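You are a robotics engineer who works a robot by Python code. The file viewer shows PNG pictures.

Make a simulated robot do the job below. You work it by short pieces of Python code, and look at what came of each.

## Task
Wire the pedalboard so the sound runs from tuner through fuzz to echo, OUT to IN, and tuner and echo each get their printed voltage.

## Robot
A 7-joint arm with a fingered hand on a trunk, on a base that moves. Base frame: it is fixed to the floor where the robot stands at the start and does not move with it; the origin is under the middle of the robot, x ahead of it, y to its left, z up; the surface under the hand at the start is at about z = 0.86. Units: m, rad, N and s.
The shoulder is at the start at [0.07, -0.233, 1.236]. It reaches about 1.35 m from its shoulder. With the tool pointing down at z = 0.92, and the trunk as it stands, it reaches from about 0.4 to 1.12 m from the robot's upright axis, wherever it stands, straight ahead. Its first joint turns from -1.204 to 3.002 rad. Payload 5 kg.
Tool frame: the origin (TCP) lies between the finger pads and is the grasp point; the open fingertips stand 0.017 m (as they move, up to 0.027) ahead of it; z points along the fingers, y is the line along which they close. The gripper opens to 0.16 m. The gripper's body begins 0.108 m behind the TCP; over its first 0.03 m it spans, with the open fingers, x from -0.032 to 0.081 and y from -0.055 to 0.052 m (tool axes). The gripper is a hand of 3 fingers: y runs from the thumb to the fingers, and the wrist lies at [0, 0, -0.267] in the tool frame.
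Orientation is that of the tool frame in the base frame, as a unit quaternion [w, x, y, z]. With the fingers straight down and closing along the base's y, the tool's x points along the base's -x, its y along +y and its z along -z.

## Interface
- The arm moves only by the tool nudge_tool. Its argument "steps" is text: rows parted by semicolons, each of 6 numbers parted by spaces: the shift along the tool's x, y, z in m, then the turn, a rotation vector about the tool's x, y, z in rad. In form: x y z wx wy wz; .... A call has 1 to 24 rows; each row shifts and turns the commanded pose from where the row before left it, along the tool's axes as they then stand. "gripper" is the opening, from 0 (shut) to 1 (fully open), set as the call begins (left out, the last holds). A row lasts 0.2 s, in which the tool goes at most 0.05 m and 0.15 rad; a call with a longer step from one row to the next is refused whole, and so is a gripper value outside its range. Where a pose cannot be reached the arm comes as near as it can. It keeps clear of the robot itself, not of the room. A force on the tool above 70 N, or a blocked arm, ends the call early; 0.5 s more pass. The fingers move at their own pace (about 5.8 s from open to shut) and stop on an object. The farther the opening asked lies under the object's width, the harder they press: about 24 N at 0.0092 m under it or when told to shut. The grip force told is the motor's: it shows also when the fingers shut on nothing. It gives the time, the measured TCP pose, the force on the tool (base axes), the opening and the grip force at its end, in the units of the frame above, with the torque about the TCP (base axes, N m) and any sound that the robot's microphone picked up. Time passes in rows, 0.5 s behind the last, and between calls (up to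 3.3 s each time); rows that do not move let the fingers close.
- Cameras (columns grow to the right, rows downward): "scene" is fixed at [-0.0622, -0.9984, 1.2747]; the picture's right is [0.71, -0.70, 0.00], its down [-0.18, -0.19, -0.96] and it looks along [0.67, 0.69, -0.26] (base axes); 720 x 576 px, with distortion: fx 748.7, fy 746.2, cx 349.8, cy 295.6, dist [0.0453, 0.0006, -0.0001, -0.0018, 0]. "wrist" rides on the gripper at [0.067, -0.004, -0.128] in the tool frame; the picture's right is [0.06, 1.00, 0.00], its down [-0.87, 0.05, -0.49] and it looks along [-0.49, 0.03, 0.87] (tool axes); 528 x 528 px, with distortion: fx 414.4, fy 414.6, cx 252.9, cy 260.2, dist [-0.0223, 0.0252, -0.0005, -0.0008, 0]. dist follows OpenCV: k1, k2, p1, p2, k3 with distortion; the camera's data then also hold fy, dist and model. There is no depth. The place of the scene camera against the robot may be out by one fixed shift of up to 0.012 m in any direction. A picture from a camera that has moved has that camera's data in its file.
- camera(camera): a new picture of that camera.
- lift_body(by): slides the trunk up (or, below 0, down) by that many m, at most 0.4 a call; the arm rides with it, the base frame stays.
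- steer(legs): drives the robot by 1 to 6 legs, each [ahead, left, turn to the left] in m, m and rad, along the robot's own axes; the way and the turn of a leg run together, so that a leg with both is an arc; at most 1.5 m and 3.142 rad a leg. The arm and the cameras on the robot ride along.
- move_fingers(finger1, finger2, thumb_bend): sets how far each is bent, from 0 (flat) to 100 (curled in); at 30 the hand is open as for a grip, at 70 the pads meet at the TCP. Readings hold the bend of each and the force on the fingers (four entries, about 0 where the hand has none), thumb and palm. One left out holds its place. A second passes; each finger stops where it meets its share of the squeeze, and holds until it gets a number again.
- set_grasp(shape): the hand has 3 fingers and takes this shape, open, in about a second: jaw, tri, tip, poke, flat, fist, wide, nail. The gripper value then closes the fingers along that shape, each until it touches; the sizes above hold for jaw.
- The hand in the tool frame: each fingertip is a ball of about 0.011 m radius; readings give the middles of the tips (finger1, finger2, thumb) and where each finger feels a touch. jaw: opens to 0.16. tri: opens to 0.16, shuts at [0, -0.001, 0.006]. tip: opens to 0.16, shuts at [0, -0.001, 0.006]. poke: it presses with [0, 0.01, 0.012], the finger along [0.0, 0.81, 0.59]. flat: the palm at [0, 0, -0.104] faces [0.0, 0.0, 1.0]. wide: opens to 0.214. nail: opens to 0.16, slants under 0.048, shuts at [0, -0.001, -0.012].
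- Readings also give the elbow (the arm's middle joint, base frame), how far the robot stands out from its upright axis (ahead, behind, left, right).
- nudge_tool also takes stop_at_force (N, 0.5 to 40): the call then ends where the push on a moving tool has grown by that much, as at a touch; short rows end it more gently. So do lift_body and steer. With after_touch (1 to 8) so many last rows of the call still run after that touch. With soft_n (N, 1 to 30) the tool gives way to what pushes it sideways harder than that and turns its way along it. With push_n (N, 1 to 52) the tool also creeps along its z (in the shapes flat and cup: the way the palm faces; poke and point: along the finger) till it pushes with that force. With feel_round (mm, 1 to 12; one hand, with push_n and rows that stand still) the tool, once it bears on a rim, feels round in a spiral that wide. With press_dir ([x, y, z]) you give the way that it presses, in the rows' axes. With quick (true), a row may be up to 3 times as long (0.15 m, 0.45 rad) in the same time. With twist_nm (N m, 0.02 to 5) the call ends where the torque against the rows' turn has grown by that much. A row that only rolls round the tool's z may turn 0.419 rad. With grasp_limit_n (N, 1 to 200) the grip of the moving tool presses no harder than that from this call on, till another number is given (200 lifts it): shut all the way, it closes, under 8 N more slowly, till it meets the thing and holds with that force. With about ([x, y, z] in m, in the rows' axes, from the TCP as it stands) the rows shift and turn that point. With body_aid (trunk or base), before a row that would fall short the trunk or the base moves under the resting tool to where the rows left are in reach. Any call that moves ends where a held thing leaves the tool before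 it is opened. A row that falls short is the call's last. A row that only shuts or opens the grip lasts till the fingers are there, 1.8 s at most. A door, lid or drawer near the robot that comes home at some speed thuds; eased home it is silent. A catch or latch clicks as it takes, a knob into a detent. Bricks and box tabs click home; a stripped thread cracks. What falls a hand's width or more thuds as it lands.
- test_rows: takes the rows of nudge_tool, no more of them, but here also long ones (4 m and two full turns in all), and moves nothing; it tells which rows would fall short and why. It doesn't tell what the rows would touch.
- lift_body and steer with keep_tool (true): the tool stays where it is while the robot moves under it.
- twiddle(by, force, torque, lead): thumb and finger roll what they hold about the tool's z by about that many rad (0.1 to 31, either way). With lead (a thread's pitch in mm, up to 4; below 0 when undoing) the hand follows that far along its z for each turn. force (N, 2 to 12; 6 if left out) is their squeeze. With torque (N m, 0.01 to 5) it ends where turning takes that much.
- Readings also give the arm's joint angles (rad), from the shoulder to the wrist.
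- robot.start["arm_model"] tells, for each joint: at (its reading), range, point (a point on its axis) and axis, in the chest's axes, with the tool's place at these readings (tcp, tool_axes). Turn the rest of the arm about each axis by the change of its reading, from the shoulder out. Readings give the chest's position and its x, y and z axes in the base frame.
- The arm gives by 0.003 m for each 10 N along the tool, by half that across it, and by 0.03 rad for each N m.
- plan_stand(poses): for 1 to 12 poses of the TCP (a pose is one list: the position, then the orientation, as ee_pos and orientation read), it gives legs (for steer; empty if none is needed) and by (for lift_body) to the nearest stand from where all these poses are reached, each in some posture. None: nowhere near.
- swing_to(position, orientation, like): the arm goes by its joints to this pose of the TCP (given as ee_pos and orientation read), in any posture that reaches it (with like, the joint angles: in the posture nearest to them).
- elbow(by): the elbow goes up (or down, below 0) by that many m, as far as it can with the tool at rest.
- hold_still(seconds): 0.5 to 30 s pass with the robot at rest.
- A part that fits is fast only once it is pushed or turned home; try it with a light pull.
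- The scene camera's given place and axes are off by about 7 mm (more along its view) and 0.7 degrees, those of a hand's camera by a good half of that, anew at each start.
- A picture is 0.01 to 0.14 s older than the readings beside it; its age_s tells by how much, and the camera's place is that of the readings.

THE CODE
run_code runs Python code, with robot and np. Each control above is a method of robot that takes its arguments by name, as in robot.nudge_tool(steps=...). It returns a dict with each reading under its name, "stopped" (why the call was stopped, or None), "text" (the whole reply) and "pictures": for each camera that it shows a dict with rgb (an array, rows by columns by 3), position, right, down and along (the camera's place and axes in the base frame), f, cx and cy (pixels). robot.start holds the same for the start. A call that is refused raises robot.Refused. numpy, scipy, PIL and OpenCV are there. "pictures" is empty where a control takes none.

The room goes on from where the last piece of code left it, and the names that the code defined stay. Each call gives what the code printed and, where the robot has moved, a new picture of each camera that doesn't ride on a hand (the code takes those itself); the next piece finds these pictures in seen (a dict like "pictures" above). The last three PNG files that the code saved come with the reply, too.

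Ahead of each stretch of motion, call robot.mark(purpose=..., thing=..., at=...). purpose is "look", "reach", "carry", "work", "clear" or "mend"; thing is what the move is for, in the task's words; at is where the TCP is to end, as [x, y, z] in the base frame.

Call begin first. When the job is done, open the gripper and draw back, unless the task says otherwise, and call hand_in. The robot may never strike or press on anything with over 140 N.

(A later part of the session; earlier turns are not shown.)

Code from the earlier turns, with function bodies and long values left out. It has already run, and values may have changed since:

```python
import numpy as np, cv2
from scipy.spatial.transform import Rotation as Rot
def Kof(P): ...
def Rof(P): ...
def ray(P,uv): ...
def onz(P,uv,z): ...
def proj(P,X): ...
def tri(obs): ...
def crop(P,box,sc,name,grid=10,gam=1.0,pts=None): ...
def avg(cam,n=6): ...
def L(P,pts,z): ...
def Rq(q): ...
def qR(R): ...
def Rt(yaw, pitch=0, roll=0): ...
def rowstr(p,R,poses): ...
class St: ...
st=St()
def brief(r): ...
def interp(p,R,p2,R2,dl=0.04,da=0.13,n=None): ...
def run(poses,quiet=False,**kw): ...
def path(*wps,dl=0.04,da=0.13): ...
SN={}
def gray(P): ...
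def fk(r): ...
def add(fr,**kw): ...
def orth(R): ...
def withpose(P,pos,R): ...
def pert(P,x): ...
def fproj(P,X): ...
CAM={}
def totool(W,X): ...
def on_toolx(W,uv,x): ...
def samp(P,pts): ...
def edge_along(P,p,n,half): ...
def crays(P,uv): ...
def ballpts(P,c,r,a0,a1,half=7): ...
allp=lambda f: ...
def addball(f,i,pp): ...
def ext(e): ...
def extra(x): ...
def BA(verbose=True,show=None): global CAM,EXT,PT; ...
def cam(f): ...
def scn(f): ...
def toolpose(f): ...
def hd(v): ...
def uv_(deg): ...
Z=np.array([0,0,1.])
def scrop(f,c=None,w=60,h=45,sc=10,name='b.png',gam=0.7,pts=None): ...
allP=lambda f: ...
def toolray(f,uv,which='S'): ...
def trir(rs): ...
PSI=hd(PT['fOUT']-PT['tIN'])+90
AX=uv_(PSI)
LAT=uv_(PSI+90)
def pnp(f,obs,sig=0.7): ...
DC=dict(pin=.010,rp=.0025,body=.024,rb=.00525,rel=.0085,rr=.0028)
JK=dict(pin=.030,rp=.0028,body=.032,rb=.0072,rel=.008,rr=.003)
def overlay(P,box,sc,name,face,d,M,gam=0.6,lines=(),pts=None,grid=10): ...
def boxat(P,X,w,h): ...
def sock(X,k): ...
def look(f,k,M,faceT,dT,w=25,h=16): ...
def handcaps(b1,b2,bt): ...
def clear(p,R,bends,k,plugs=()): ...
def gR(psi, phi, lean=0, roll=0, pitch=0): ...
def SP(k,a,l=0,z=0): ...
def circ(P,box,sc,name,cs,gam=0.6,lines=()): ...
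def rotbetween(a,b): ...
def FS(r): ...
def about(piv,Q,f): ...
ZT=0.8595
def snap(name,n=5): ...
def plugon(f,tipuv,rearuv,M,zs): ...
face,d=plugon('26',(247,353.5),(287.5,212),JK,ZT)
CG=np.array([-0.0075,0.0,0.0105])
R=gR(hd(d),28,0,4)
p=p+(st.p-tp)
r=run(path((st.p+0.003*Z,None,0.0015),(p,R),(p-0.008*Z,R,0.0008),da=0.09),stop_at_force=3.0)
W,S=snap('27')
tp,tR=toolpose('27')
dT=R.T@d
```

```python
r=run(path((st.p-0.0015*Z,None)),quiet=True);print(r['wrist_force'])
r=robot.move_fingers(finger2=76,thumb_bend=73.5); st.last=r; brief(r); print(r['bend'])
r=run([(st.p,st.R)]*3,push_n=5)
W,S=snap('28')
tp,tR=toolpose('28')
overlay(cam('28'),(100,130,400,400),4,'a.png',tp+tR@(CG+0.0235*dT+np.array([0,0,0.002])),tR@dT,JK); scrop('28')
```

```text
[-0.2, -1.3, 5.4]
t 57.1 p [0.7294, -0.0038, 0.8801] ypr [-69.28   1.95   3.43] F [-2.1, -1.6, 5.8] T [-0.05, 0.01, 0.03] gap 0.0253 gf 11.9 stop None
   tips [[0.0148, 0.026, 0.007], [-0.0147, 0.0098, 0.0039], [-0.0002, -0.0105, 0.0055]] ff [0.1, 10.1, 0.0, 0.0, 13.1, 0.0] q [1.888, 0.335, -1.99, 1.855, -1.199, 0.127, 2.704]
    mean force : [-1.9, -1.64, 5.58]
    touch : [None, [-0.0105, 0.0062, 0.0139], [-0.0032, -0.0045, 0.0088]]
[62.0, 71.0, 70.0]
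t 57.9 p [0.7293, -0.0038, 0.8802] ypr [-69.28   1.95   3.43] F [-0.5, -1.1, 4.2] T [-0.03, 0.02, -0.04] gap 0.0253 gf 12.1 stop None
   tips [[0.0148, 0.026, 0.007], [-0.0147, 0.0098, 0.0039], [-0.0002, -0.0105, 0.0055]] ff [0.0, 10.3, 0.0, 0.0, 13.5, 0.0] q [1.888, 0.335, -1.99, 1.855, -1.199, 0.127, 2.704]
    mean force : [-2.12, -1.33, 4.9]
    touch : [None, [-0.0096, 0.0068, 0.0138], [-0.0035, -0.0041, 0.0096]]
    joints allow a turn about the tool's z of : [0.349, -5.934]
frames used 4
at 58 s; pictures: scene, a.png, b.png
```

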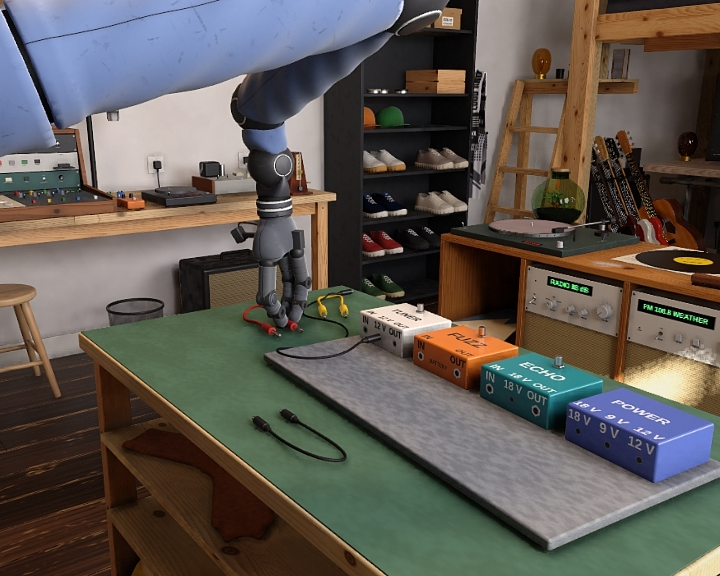

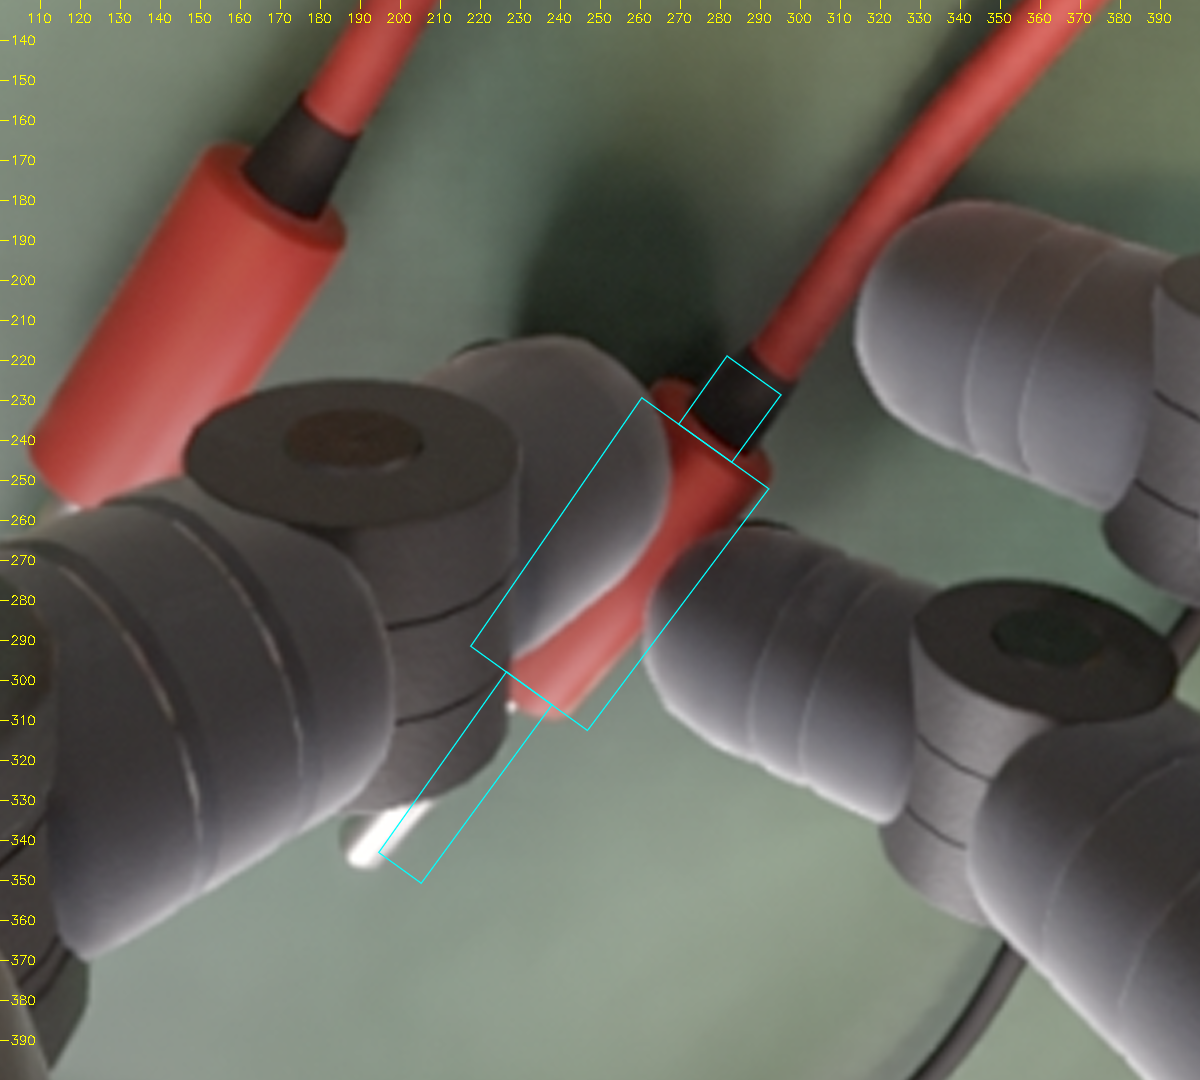

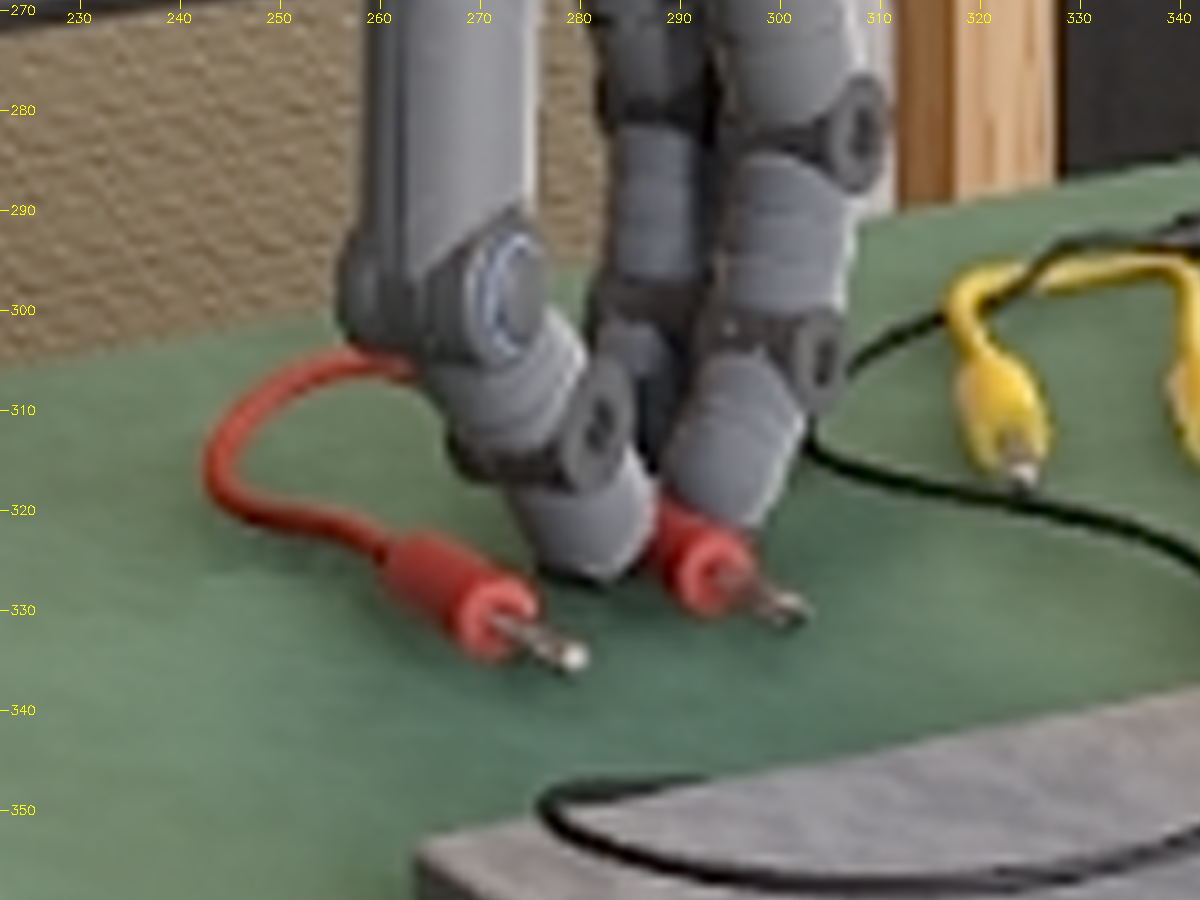

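```python
robot.mark(purpose='carry',thing='red patch lead, plug to tuner OUT',at=SP('tOUT',-70,0,13).tolist())
r=run(path((st.p+0.016*Z,None,0.004),(st.p+0.045*Z+np.array([-0.005,-0.005,0]),None,0.008)))
W,S=snap('29')
tp,tR=toolpose('29')
overlay(cam('29'),(0,0,450,450),2.6,'a.png',tp+tR@(CG+0.0235*dT+np.array([0,0,0.002])),tR@dT,JK,grid=20); scrop('29',c=st.p-0.02*Z)
```

```text
t 60.2 p [0.7253, -0.011, 0.923] ypr [-69.35   1.88   3.53] F [0.5, -1.1, 0.5] T [-0.01, 0.01, -0.01] gap 0.0245 gf 10.0 stop None
   tips [[0.0148, 0.026, 0.007], [-0.015, 0.0108, 0.0041], [-0.0006, -0.0099, 0.0049]] ff [0.1, 10.8, 0.0, 0.1, 10.2, 0.0] q [1.939, 0.354, -1.96, 1.881, -1.229, 0.175, 2.71]
    touch : [None, [-0.0096, 0.0076, 0.0156], [-0.0041, -0.0033, 0.0098]]
    joints allow a turn about the tool's z of : [0.349, -5.934]
frames used 4
at 60 s; pictures: scene, a.png, b.png
```

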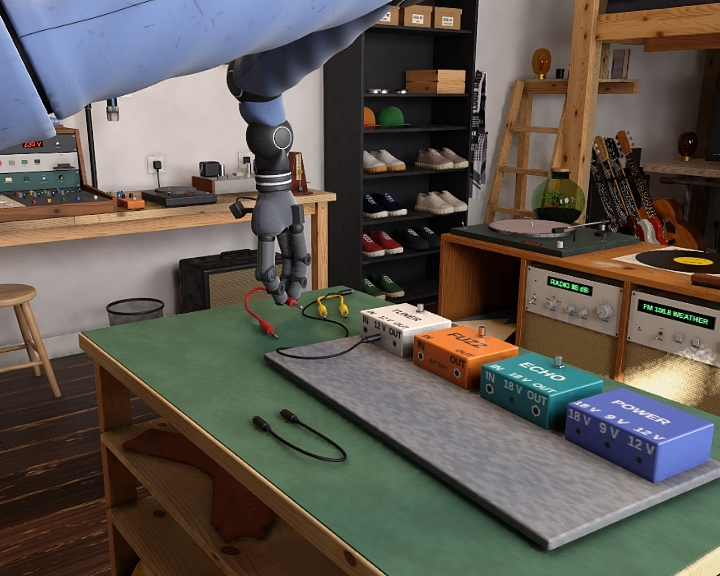

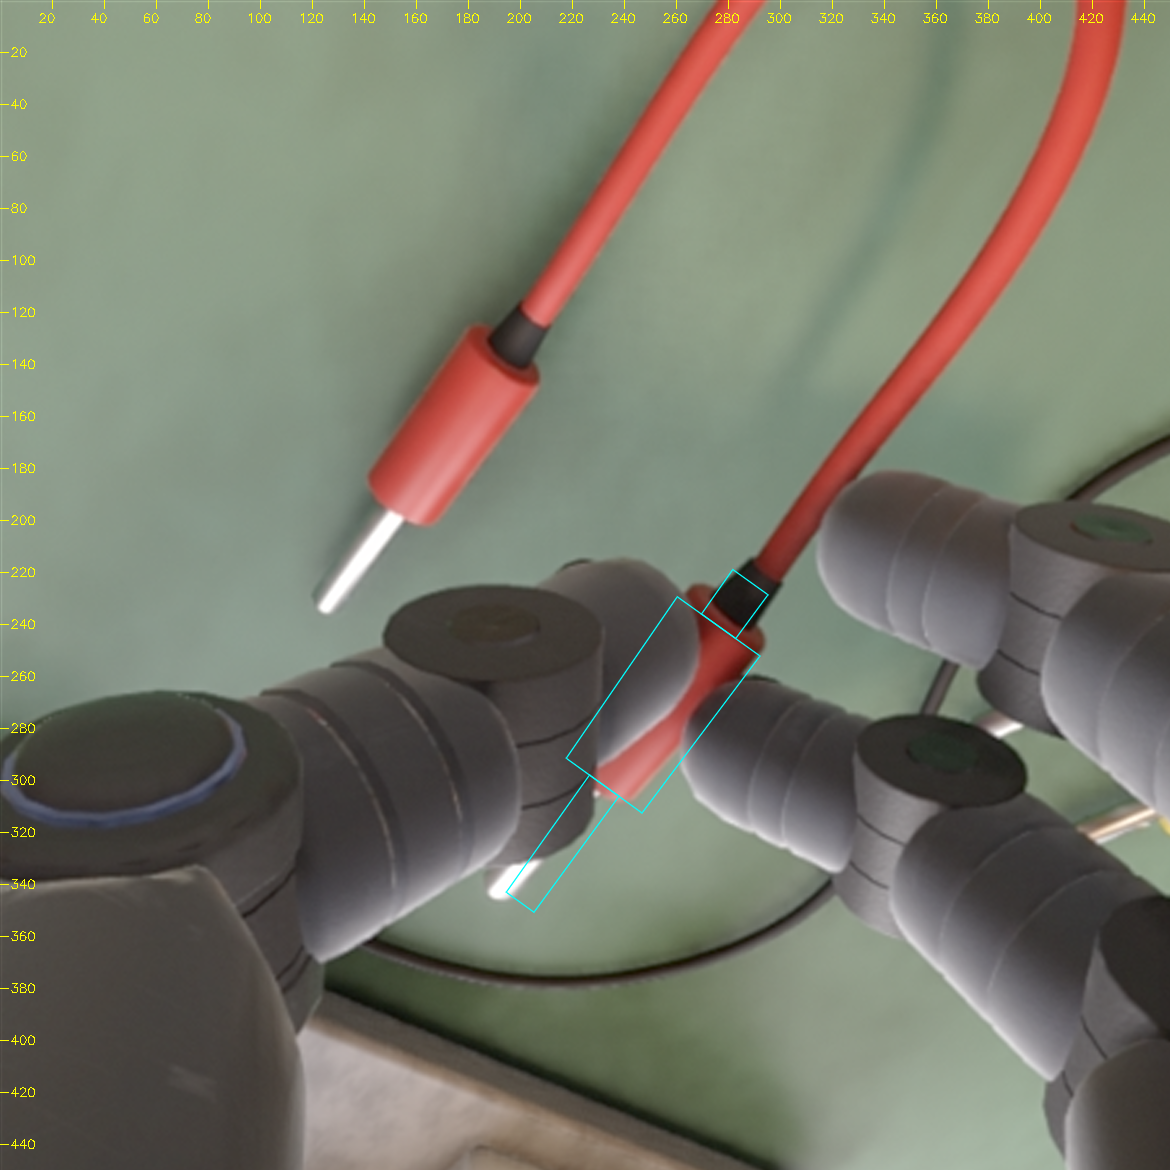

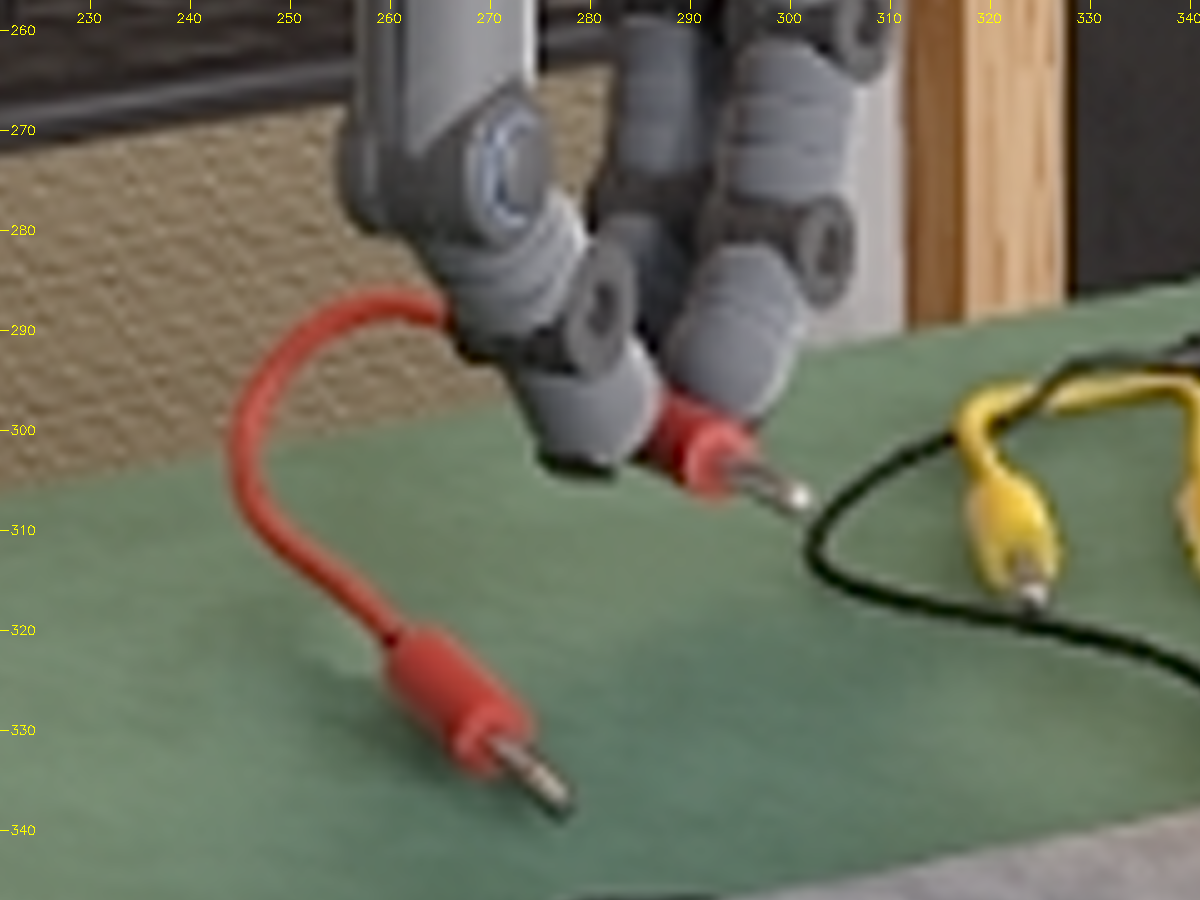

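```python
def inhand(f,wt,wr,stip,M,zr=None):
    # pin tip from both cameras; rear from the hand camera and the plug's length
    tp,tR=toolpose(f);X,e=tri([(cam(f),wt),(CAM['S'],stip)]);o,d=toolray(f,wt,'W');t=o+d*((tR.T@(X-tp)-o)@d)
    o,d=toolray(f,wr,'W');b=o+d*((zr or t[2])-o[2])/d[2]
    dT=(t-b)/np.linalg.norm(t-b);print('tipT',t,e,'rearT',b,'len',round(np.linalg.norm(t-b)*1000,1),'phi',round(np.degrees(np.arctan2(-dT[1],-dT[0])),1),'dip',round(np.degrees(np.arcsin(dT[2])),1))
    return t-(M['pin']-M['rp'])*dT,dT
faceT,dT=inhand('29',(193,338.5),(294.5,220),(300.8,306.5),JK)
Ri=gR(PSI,33,0,4)
pA=SP('tOUT',-115,-25,85)
r=run(path((st.p+np.array([-0.015,-0.015,0.06]),gR(-90,33,0,4),0.02),([0.66,-0.15,0.99],gR(-45,33,0,4),0.025),(pA,Ri,0.022)))
W,S=snap('30')
tp,tR=toolpose('30')
overlay(cam('30'),(0,0,528,528),2.2,'a.png',tp+tR@faceT,tR@dT,JK,grid=20,pts=allP('30')); scrop('30',c=st.p-0.03*Z,w=80,h=65,sc=7)
```

```text
tipT [-0.0478 -0.0267  0.0123] [0.7, 0.7] rearT [0.0087 0.0098 0.0123] len 67.2 phi 32.8 dip 0.0
t 64.1 p [0.6116, -0.2709, 0.9757] ypr [21.38  2.19  3.55] F [0.0, -0.4, -0.8] T [-0.02, -0.04, -0.01] gap 0.0245 gf 10.4 stop None
   tips [[0.0148, 0.026, 0.007], [-0.015, 0.0108, 0.0041], [-0.0006, -0.0099, 0.0049]] ff [0.0, 10.9, 0.0, 0.0, 10.4, 0.0] q [2.197, 0.892, -2.14, 2.22, -1.223, 0.269, 0.901]
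    touch : [None, [-0.0091, 0.0065, 0.0151], [-0.0039, -0.0036, 0.0099]]
    joints allow a turn about the tool's z of : [2.094, -3.84]
at 64 s; pictures: scene, a.png, b.png
```

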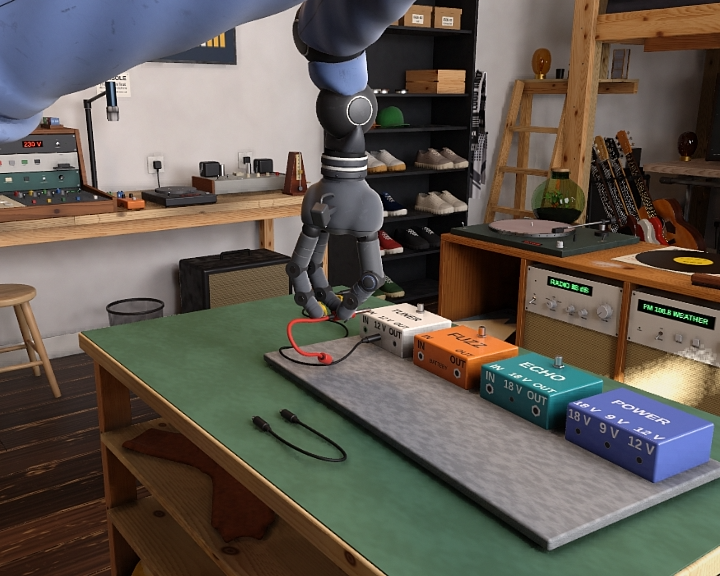

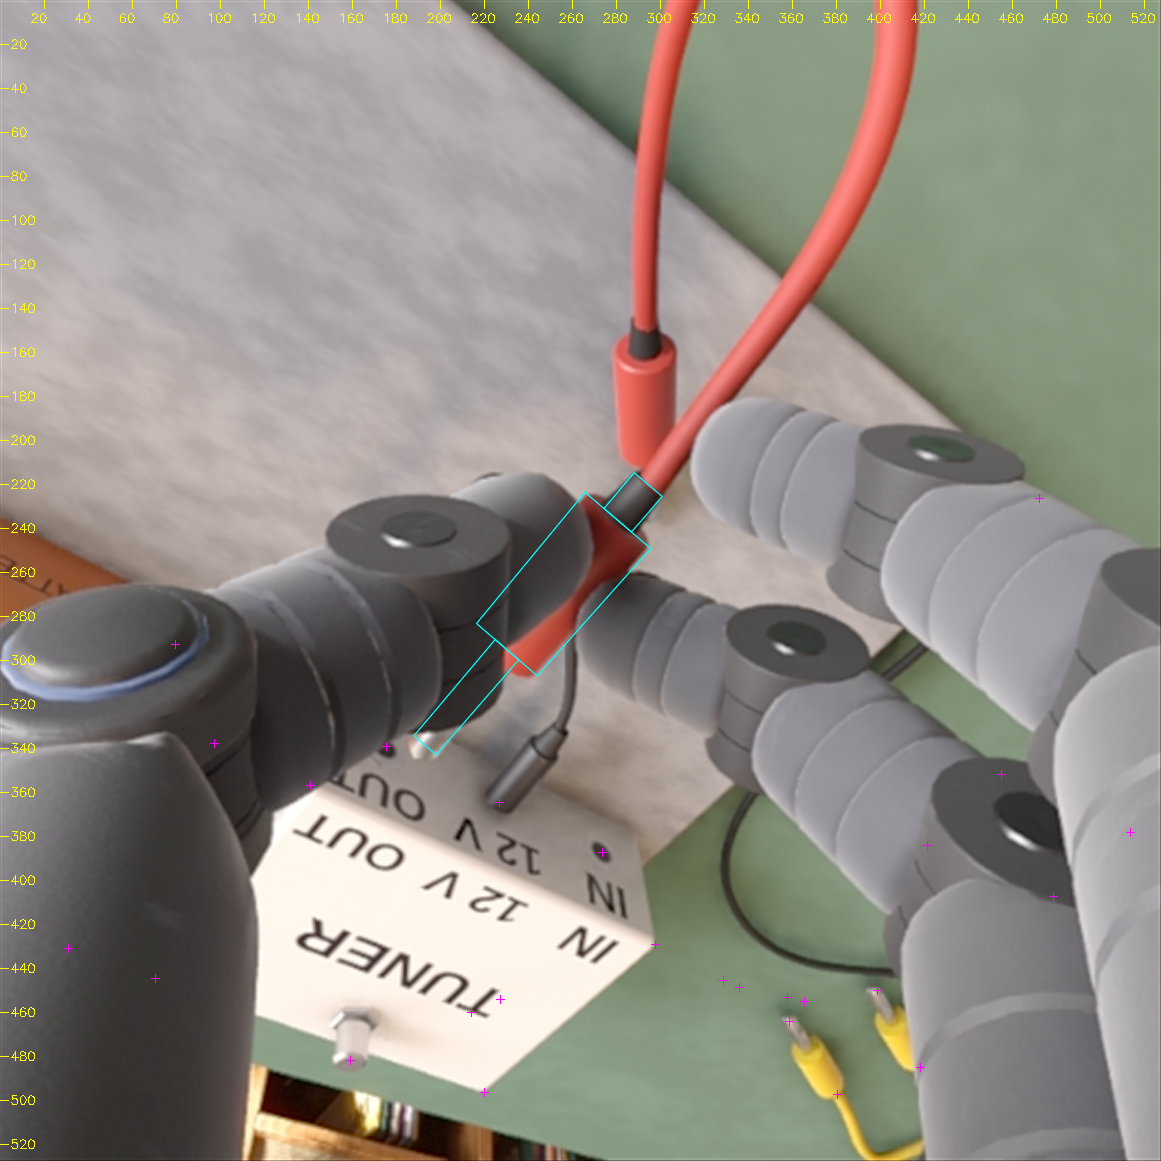

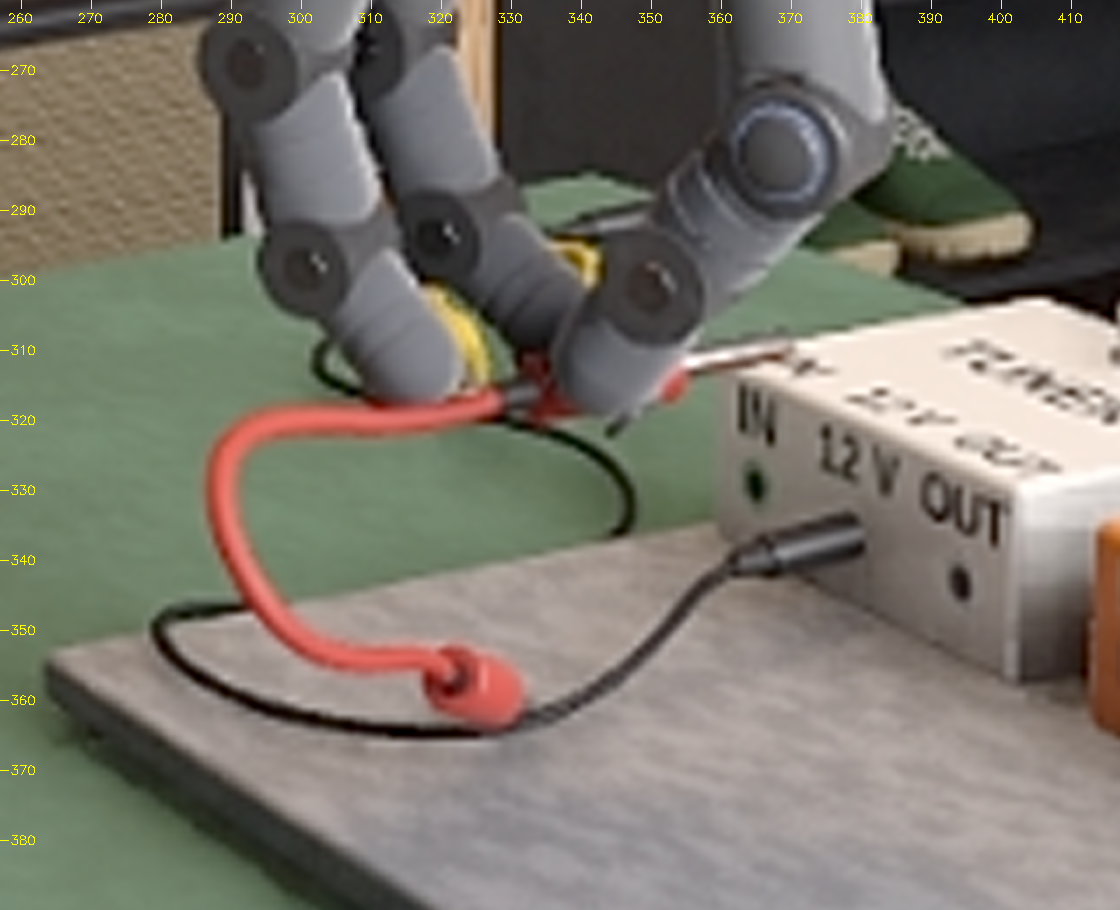

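```python
a,e=tri([(cam('30'),(293.5,157)),(CAM['S'],(322,357))]);b,e2=tri([(cam('30'),(294.5,206)),(CAM['S'],(327,359))])
print(sock(a,'tOUT'),sock(b,'tOUT'),e,e2,np.linalg.norm(a-b),'tip',sock(b+(b-a)/np.linalg.norm(b-a)*0.03,'tOUT'))
faceT,dT=inhand('30',(193,338.5),(294.5,220),(369,310),JK)
print(sock(tp+tR@faceT,'tOUT'),tp-st.p)
print([sock(onz(CAM['S'],u,0.876),'tOUT').tolist() for u in[(322,364.5),(335,362),(300,362)]])
```

```text
[-135.8   -16.78   10.01] [-113.6     5.85   -4.54] [0.1, 0.1] [0.7, 0.7] 0.03486870472632854 tip [-94.51  25.31 -17.05]
tipT [-0.0482 -0.0268  0.0129] [0.2, 0.2] rearT [0.0085 0.0098 0.0129] len 67.5 phi 32.8 dip 0.0
[-86.5  -19.82  67.3 ] [ 0.0008  0.0005 -0.0051]
[[-113.71, 21.38, -18.01], [-92.31, 20.03, -18.01], [-135.85, 47.58, -18.01]]
at 64 s; pictures: none, as the robot has not moved
```

```python
def sync(f):
    tp,tR=toolpose(f);st.p=tp.copy()
sync('30')
r=run(path((SP('tOUT',-118,-30,112),None,0.016),(SP('tOUT',-120,-80,112),None,0.018),(SP('tOUT',-120,-75,90),None,0.012)))
W,S=snap('31')
tp,tR=toolpose('31')
overlay(cam('31'),(0,0,528,528),2.2,'a.png',tp+tR@faceT,tR@dT,JK,grid=20,pts=allP('31')); scrop('31',c=st.p-0.03*Z,w=80,h=65,sc=7)
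```

```text
t 66.2 p [0.5981, -0.3221, 0.9865] ypr [21.61  2.38  3.28] F [-0.1, 0.3, -0.4] T [-0.01, -0.02, -0.02] gap 0.0245 gf 10.1 stop None
   tips [[0.0148, 0.026, 0.007], [-0.015, 0.0108, 0.0041], [-0.0006, -0.0099, 0.0049]] ff [0.0, 10.9, 0.0, 0.1, 10.2, 0.0] q [2.246, 0.991, -2.162, 2.234, -1.281, 0.278, 0.806]
    touch : [None, [-0.0083, 0.0062, 0.0149], [-0.0045, -0.0039, 0.0105]]
    joints allow a turn about the tool's z of : [2.094, -3.84]
at 66 s; pictures: scene, a.png, b.png
```

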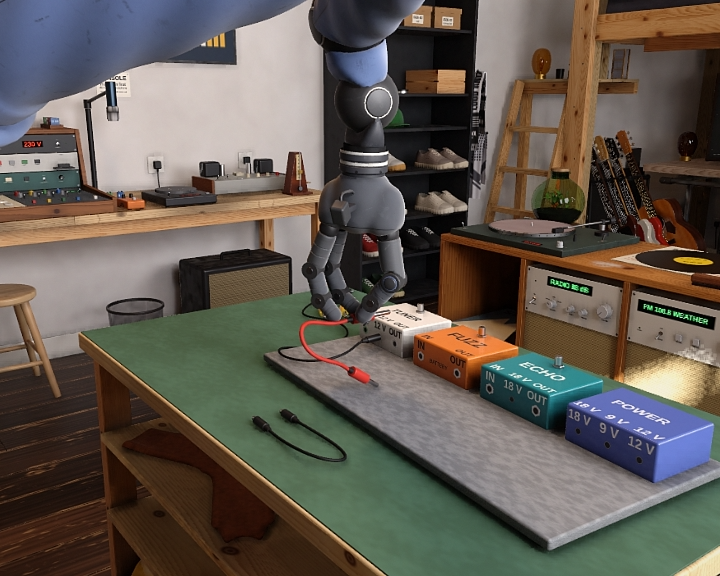

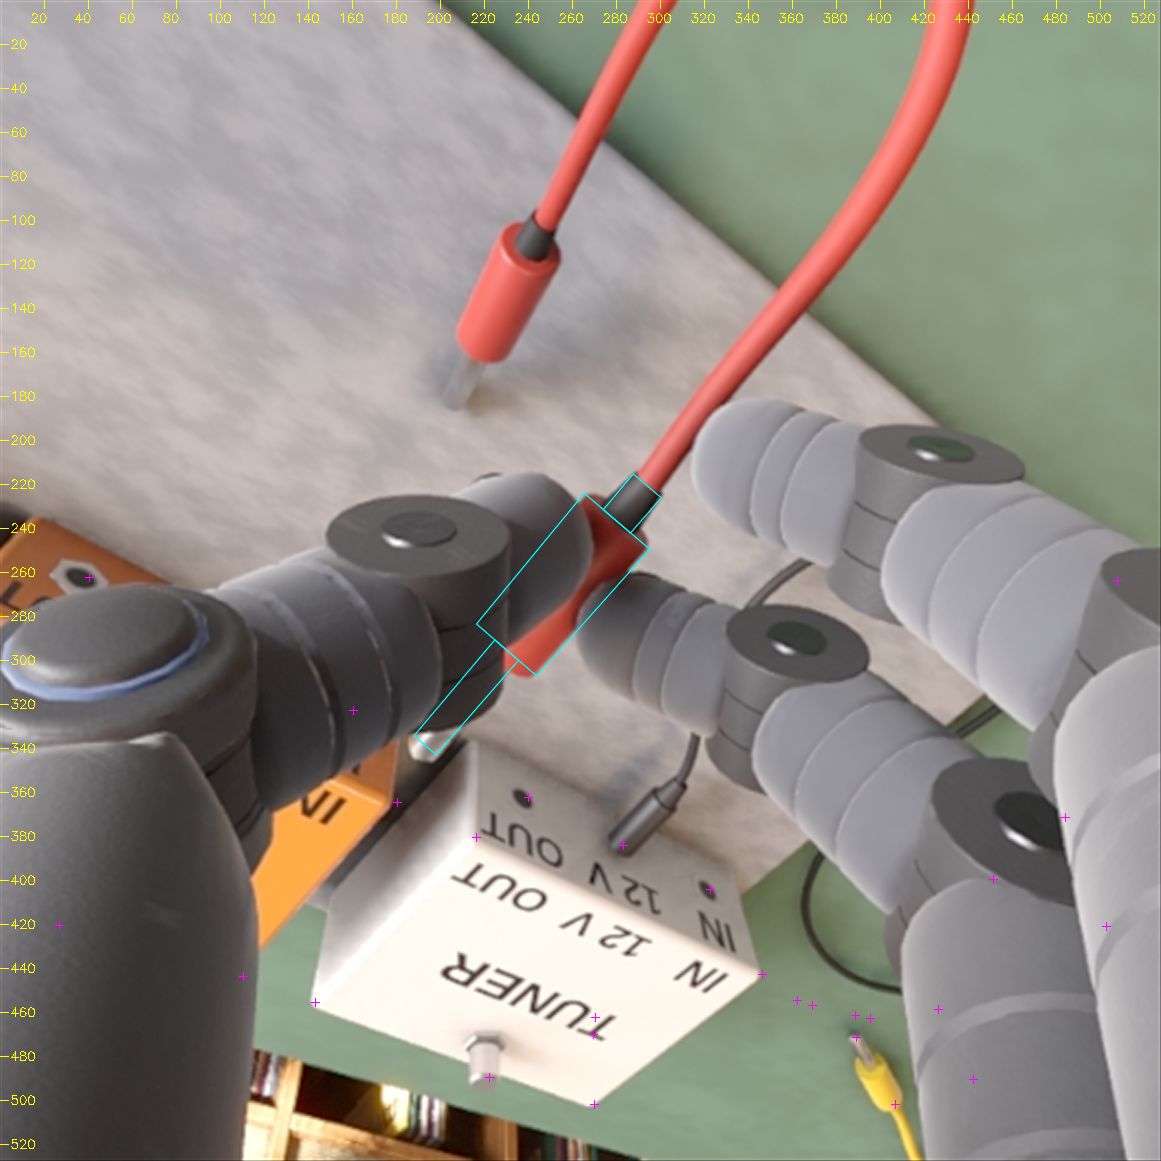

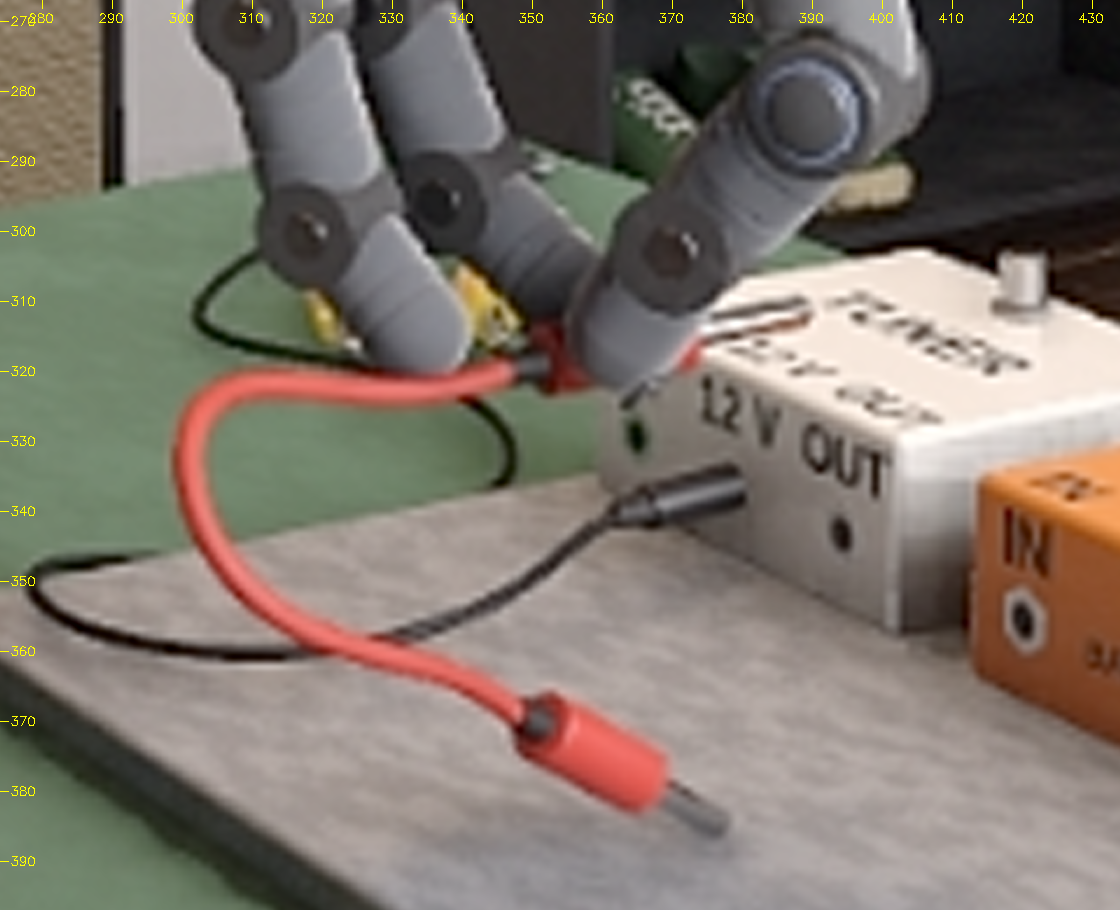

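```python
pnp('31',dict(tIN=(321.8,404),tOUT=(237.5,362.7),fOUT=(36,262.7),tT=(268,470.5),tBR=(141.5,456),tBL=(269.5,503)))
def inhand2(f,wt,wr,s_t,s_r,M):
    tp,tR=toolpose(f);out=[]
    for w_,s_ in((wt,s_t),(wr,s_r)):
        X,e=tri([(cam(f),w_),(CAM['S'],s_)]);o,d=toolray(f,w_,'W');out.append(o+d*((tR.T@(X-tp)-o)@d));print(out[-1],e)
    t,b=out;dT=(t-b)/np.linalg.norm(t-b);print('len',round(np.linalg.norm(t-b)*1000,1),'phi',round(np.degrees(np.arctan2(-dT[1],-dT[0])),1),'dip',round(np.degrees(np.arcsin(dT[2])),1))
    return t-(M['pin']-M['rp'])*dT,dT
faceT,dT=inhand2('31',(193,338.5),(294.5,220),(388,311.3),(347.3,320),JK)
def aim(f,k,a,l=0,z=0,roll=0):
    tp,tR=toolpose(f);Q=Rot.from_rotvec(np.radians(roll)*AX).as_matrix()@rotbetween(tR@dT,AX)
    return st.p+(SP(k,a,l,z)-Q@tR@faceT-tp),Q@st.R
p,R=aim('31','tOUT',-40)
print(clear(p+0.04*AX,R,(62,70,71),'tOUT',[(40,DC)]))
r=run(path((p-0.03*AX-0.04*LAT+0.025*Z,R,0.016),(p-0.008*AX+0.002*Z,R,0.014),(p,R,0.005)))
W,S=snap('32'); look('32','tOUT',JK,faceT,dT,w=35,h=25)
```

```text
pnp [0.0011 0.0001 0.0012 0.0001 0.0012 0.0023] [[-0.3, 0.2], [0.5, -0.1], [0.7, -0.0], [0.3, -0.1], [-0.5, 0.5], [-0.7, -0.5]]
[-0.0465 -0.0265  0.0109] [0.1, 0.1]
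[0.0088 0.0097 0.0121] [0.3, 0.3]
len 66.2 phi 33.2 dip -1.0
{'box': (-0.2, 'th'), 'board': (11.3, 'th'), 'plug40': (7.9, 'f2')}
t 68.7 p [0.6622, -0.2609, 0.9087] ypr [21.65  1.27  4.19] F [-0.3, -0.1, 0.3] T [-0.02, -0.01, 0.02] gap 0.0245 gf 10.8 stop None
   tips [[0.0148, 0.026, 0.007], [-0.015, 0.0108, 0.0041], [-0.0006, -0.0099, 0.0049]] ff [0.0, 10.7, 0.0, 0.0, 10.3, 0.0] q [2.061, 0.824, -2.159, 2.087, -1.157, 0.204, 0.834]
    touch : [None, [-0.0097, 0.007, 0.0152], [-0.0034, -0.0041, 0.0093]]
    joints allow a turn about the tool's z of : [2.094, -3.84]
frames used 3
face [-40.06   0.59   2.01] dir [-0. -0.]
at 69 s; pictures: scene, a.png, b.png
```

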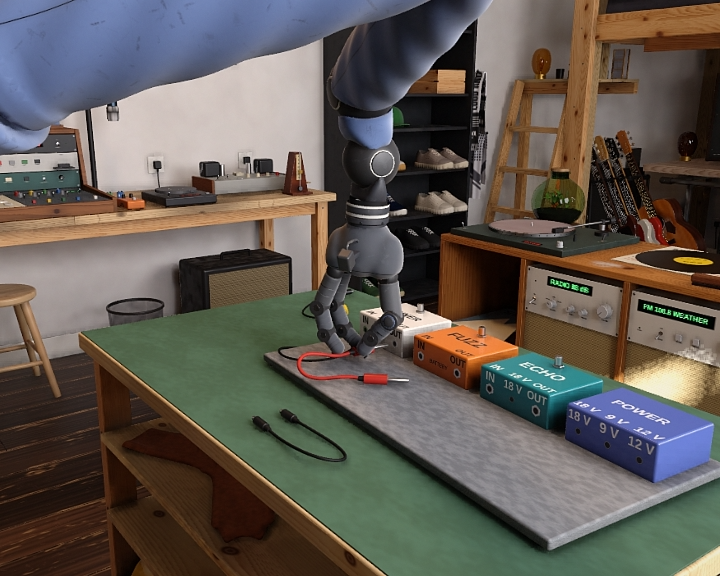

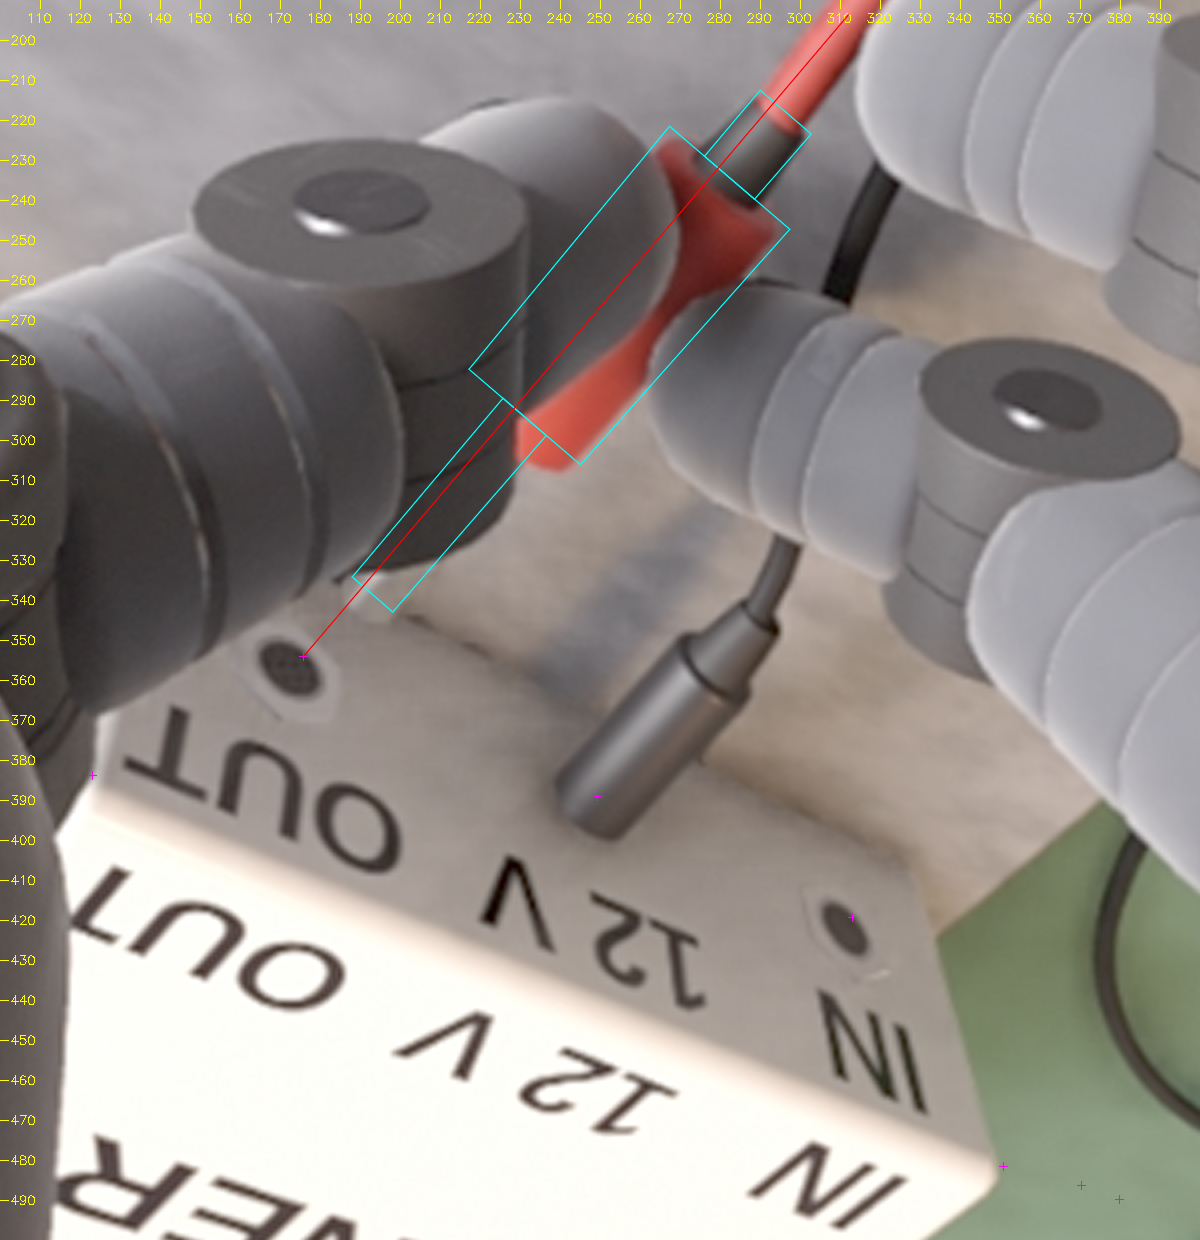

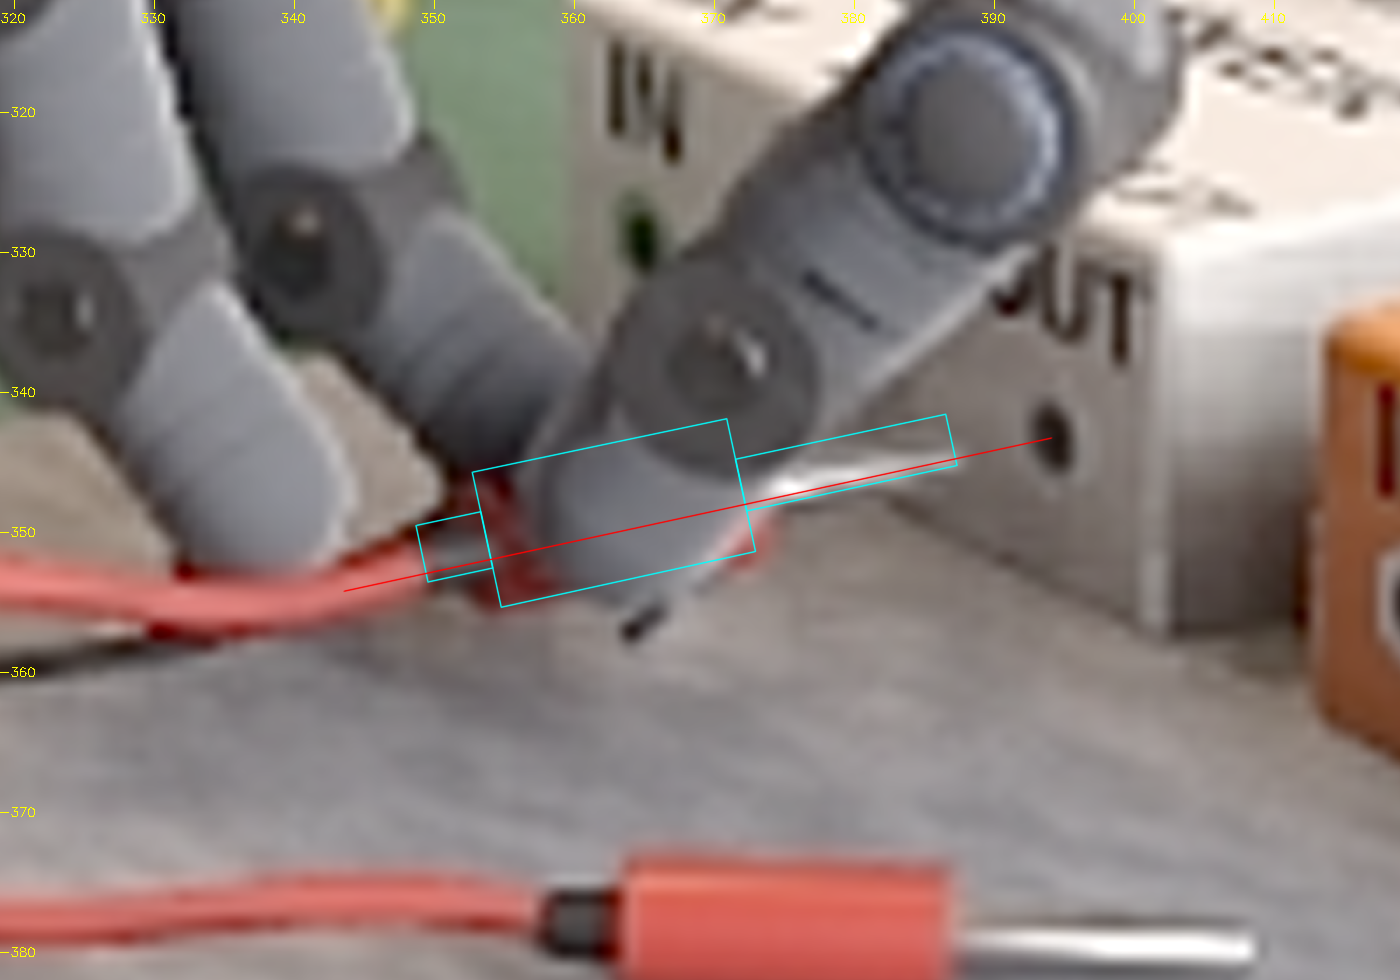

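```python
pnp('32',dict(tIN=(311.3,422.2),tOUT=(172.5,357.3),tTL=(350.5,483.5)),sig=0.4)
faceT,dT=inhand2('32',(193,338.5),(294.5,220),(386.6,344.7),(349.8,352),JK)
tp,tR=toolpose('32');tip=tp+tR@(faceT+0.0272*dT);print(sock(tip,'tOUT'),sock(tp+tR@(faceT-0.04*dT),'tOUT'))
s=sock(tip,'tOUT')/1000
pa=st.p-s[1]*LAT-s[2]*Z; home=pa+(0.0272-s[0])*AX
robot.mark(purpose='work',thing='red plug into tuner OUT',at=home.tolist())
r=run(path((home-0.033*AX,None,0.004),(home-0.025*AX,None,0.0012),(home-0.008*AX,None,0.003),(home,None,0.0012)),stop_at_force=3.5);FS(r)
W,S=snap('33'); look('33','tOUT',JK,faceT,dT,w=35,h=25)
```

```text
pnp [ 0.0009 -0.0006  0.0011  0.0014  0.0022  0.0065] [[0.3, -0.5], [0.3, -0.1], [-0.7, 0.6]]
[-0.0475 -0.0267  0.012 ] [0.2, 0.2]
[0.0089 0.0097 0.0119] [0.8, 0.8]
len 67.1 phi 32.8 dip 0.1
[-12.94   1.85  -0.65] [-80.12   1.62   0.98]
t 72.1 p [0.6853, -0.266, 0.9092] ypr [21.51  1.47  4.04] F [0.5, -0.6, 0.4] T [0.03, -0.03, -0.04] gap 0.0241 gf 11.4 stop stopped in row 14: the force on the tool changed by as much as was asked; the commanded pose now lies on the row's line, as far along as the tool got
   tips [[0.0148, 0.026, 0.007], [-0.015, 0.0108, 0.0041], [-0.0004, -0.0093, 0.004]] ff [0.0, 11.6, 0.0, 0.0, 11.4, 0.0] q [2.058, 0.81, -2.166, 2.033, -1.154, 0.218, 0.796]
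    touch : [None, [-0.0083, 0.0072, 0.0151], [-0.0043, -0.0028, 0.0105]]
    joints allow a turn about the tool's z of : [2.269, -3.84]
    stopped in row 14 : the force on the tool changed by as much as was asked; the commanded pose now lies on the row's line, as far along as the tool got
   F along,lat,z [ 0.6 -0.5  0.4]
frames used 3
face [-16.75  -0.78   2.05] dir [ 0.3 -1.1]
at 72 s; pictures: scene, a.png, b.png
```

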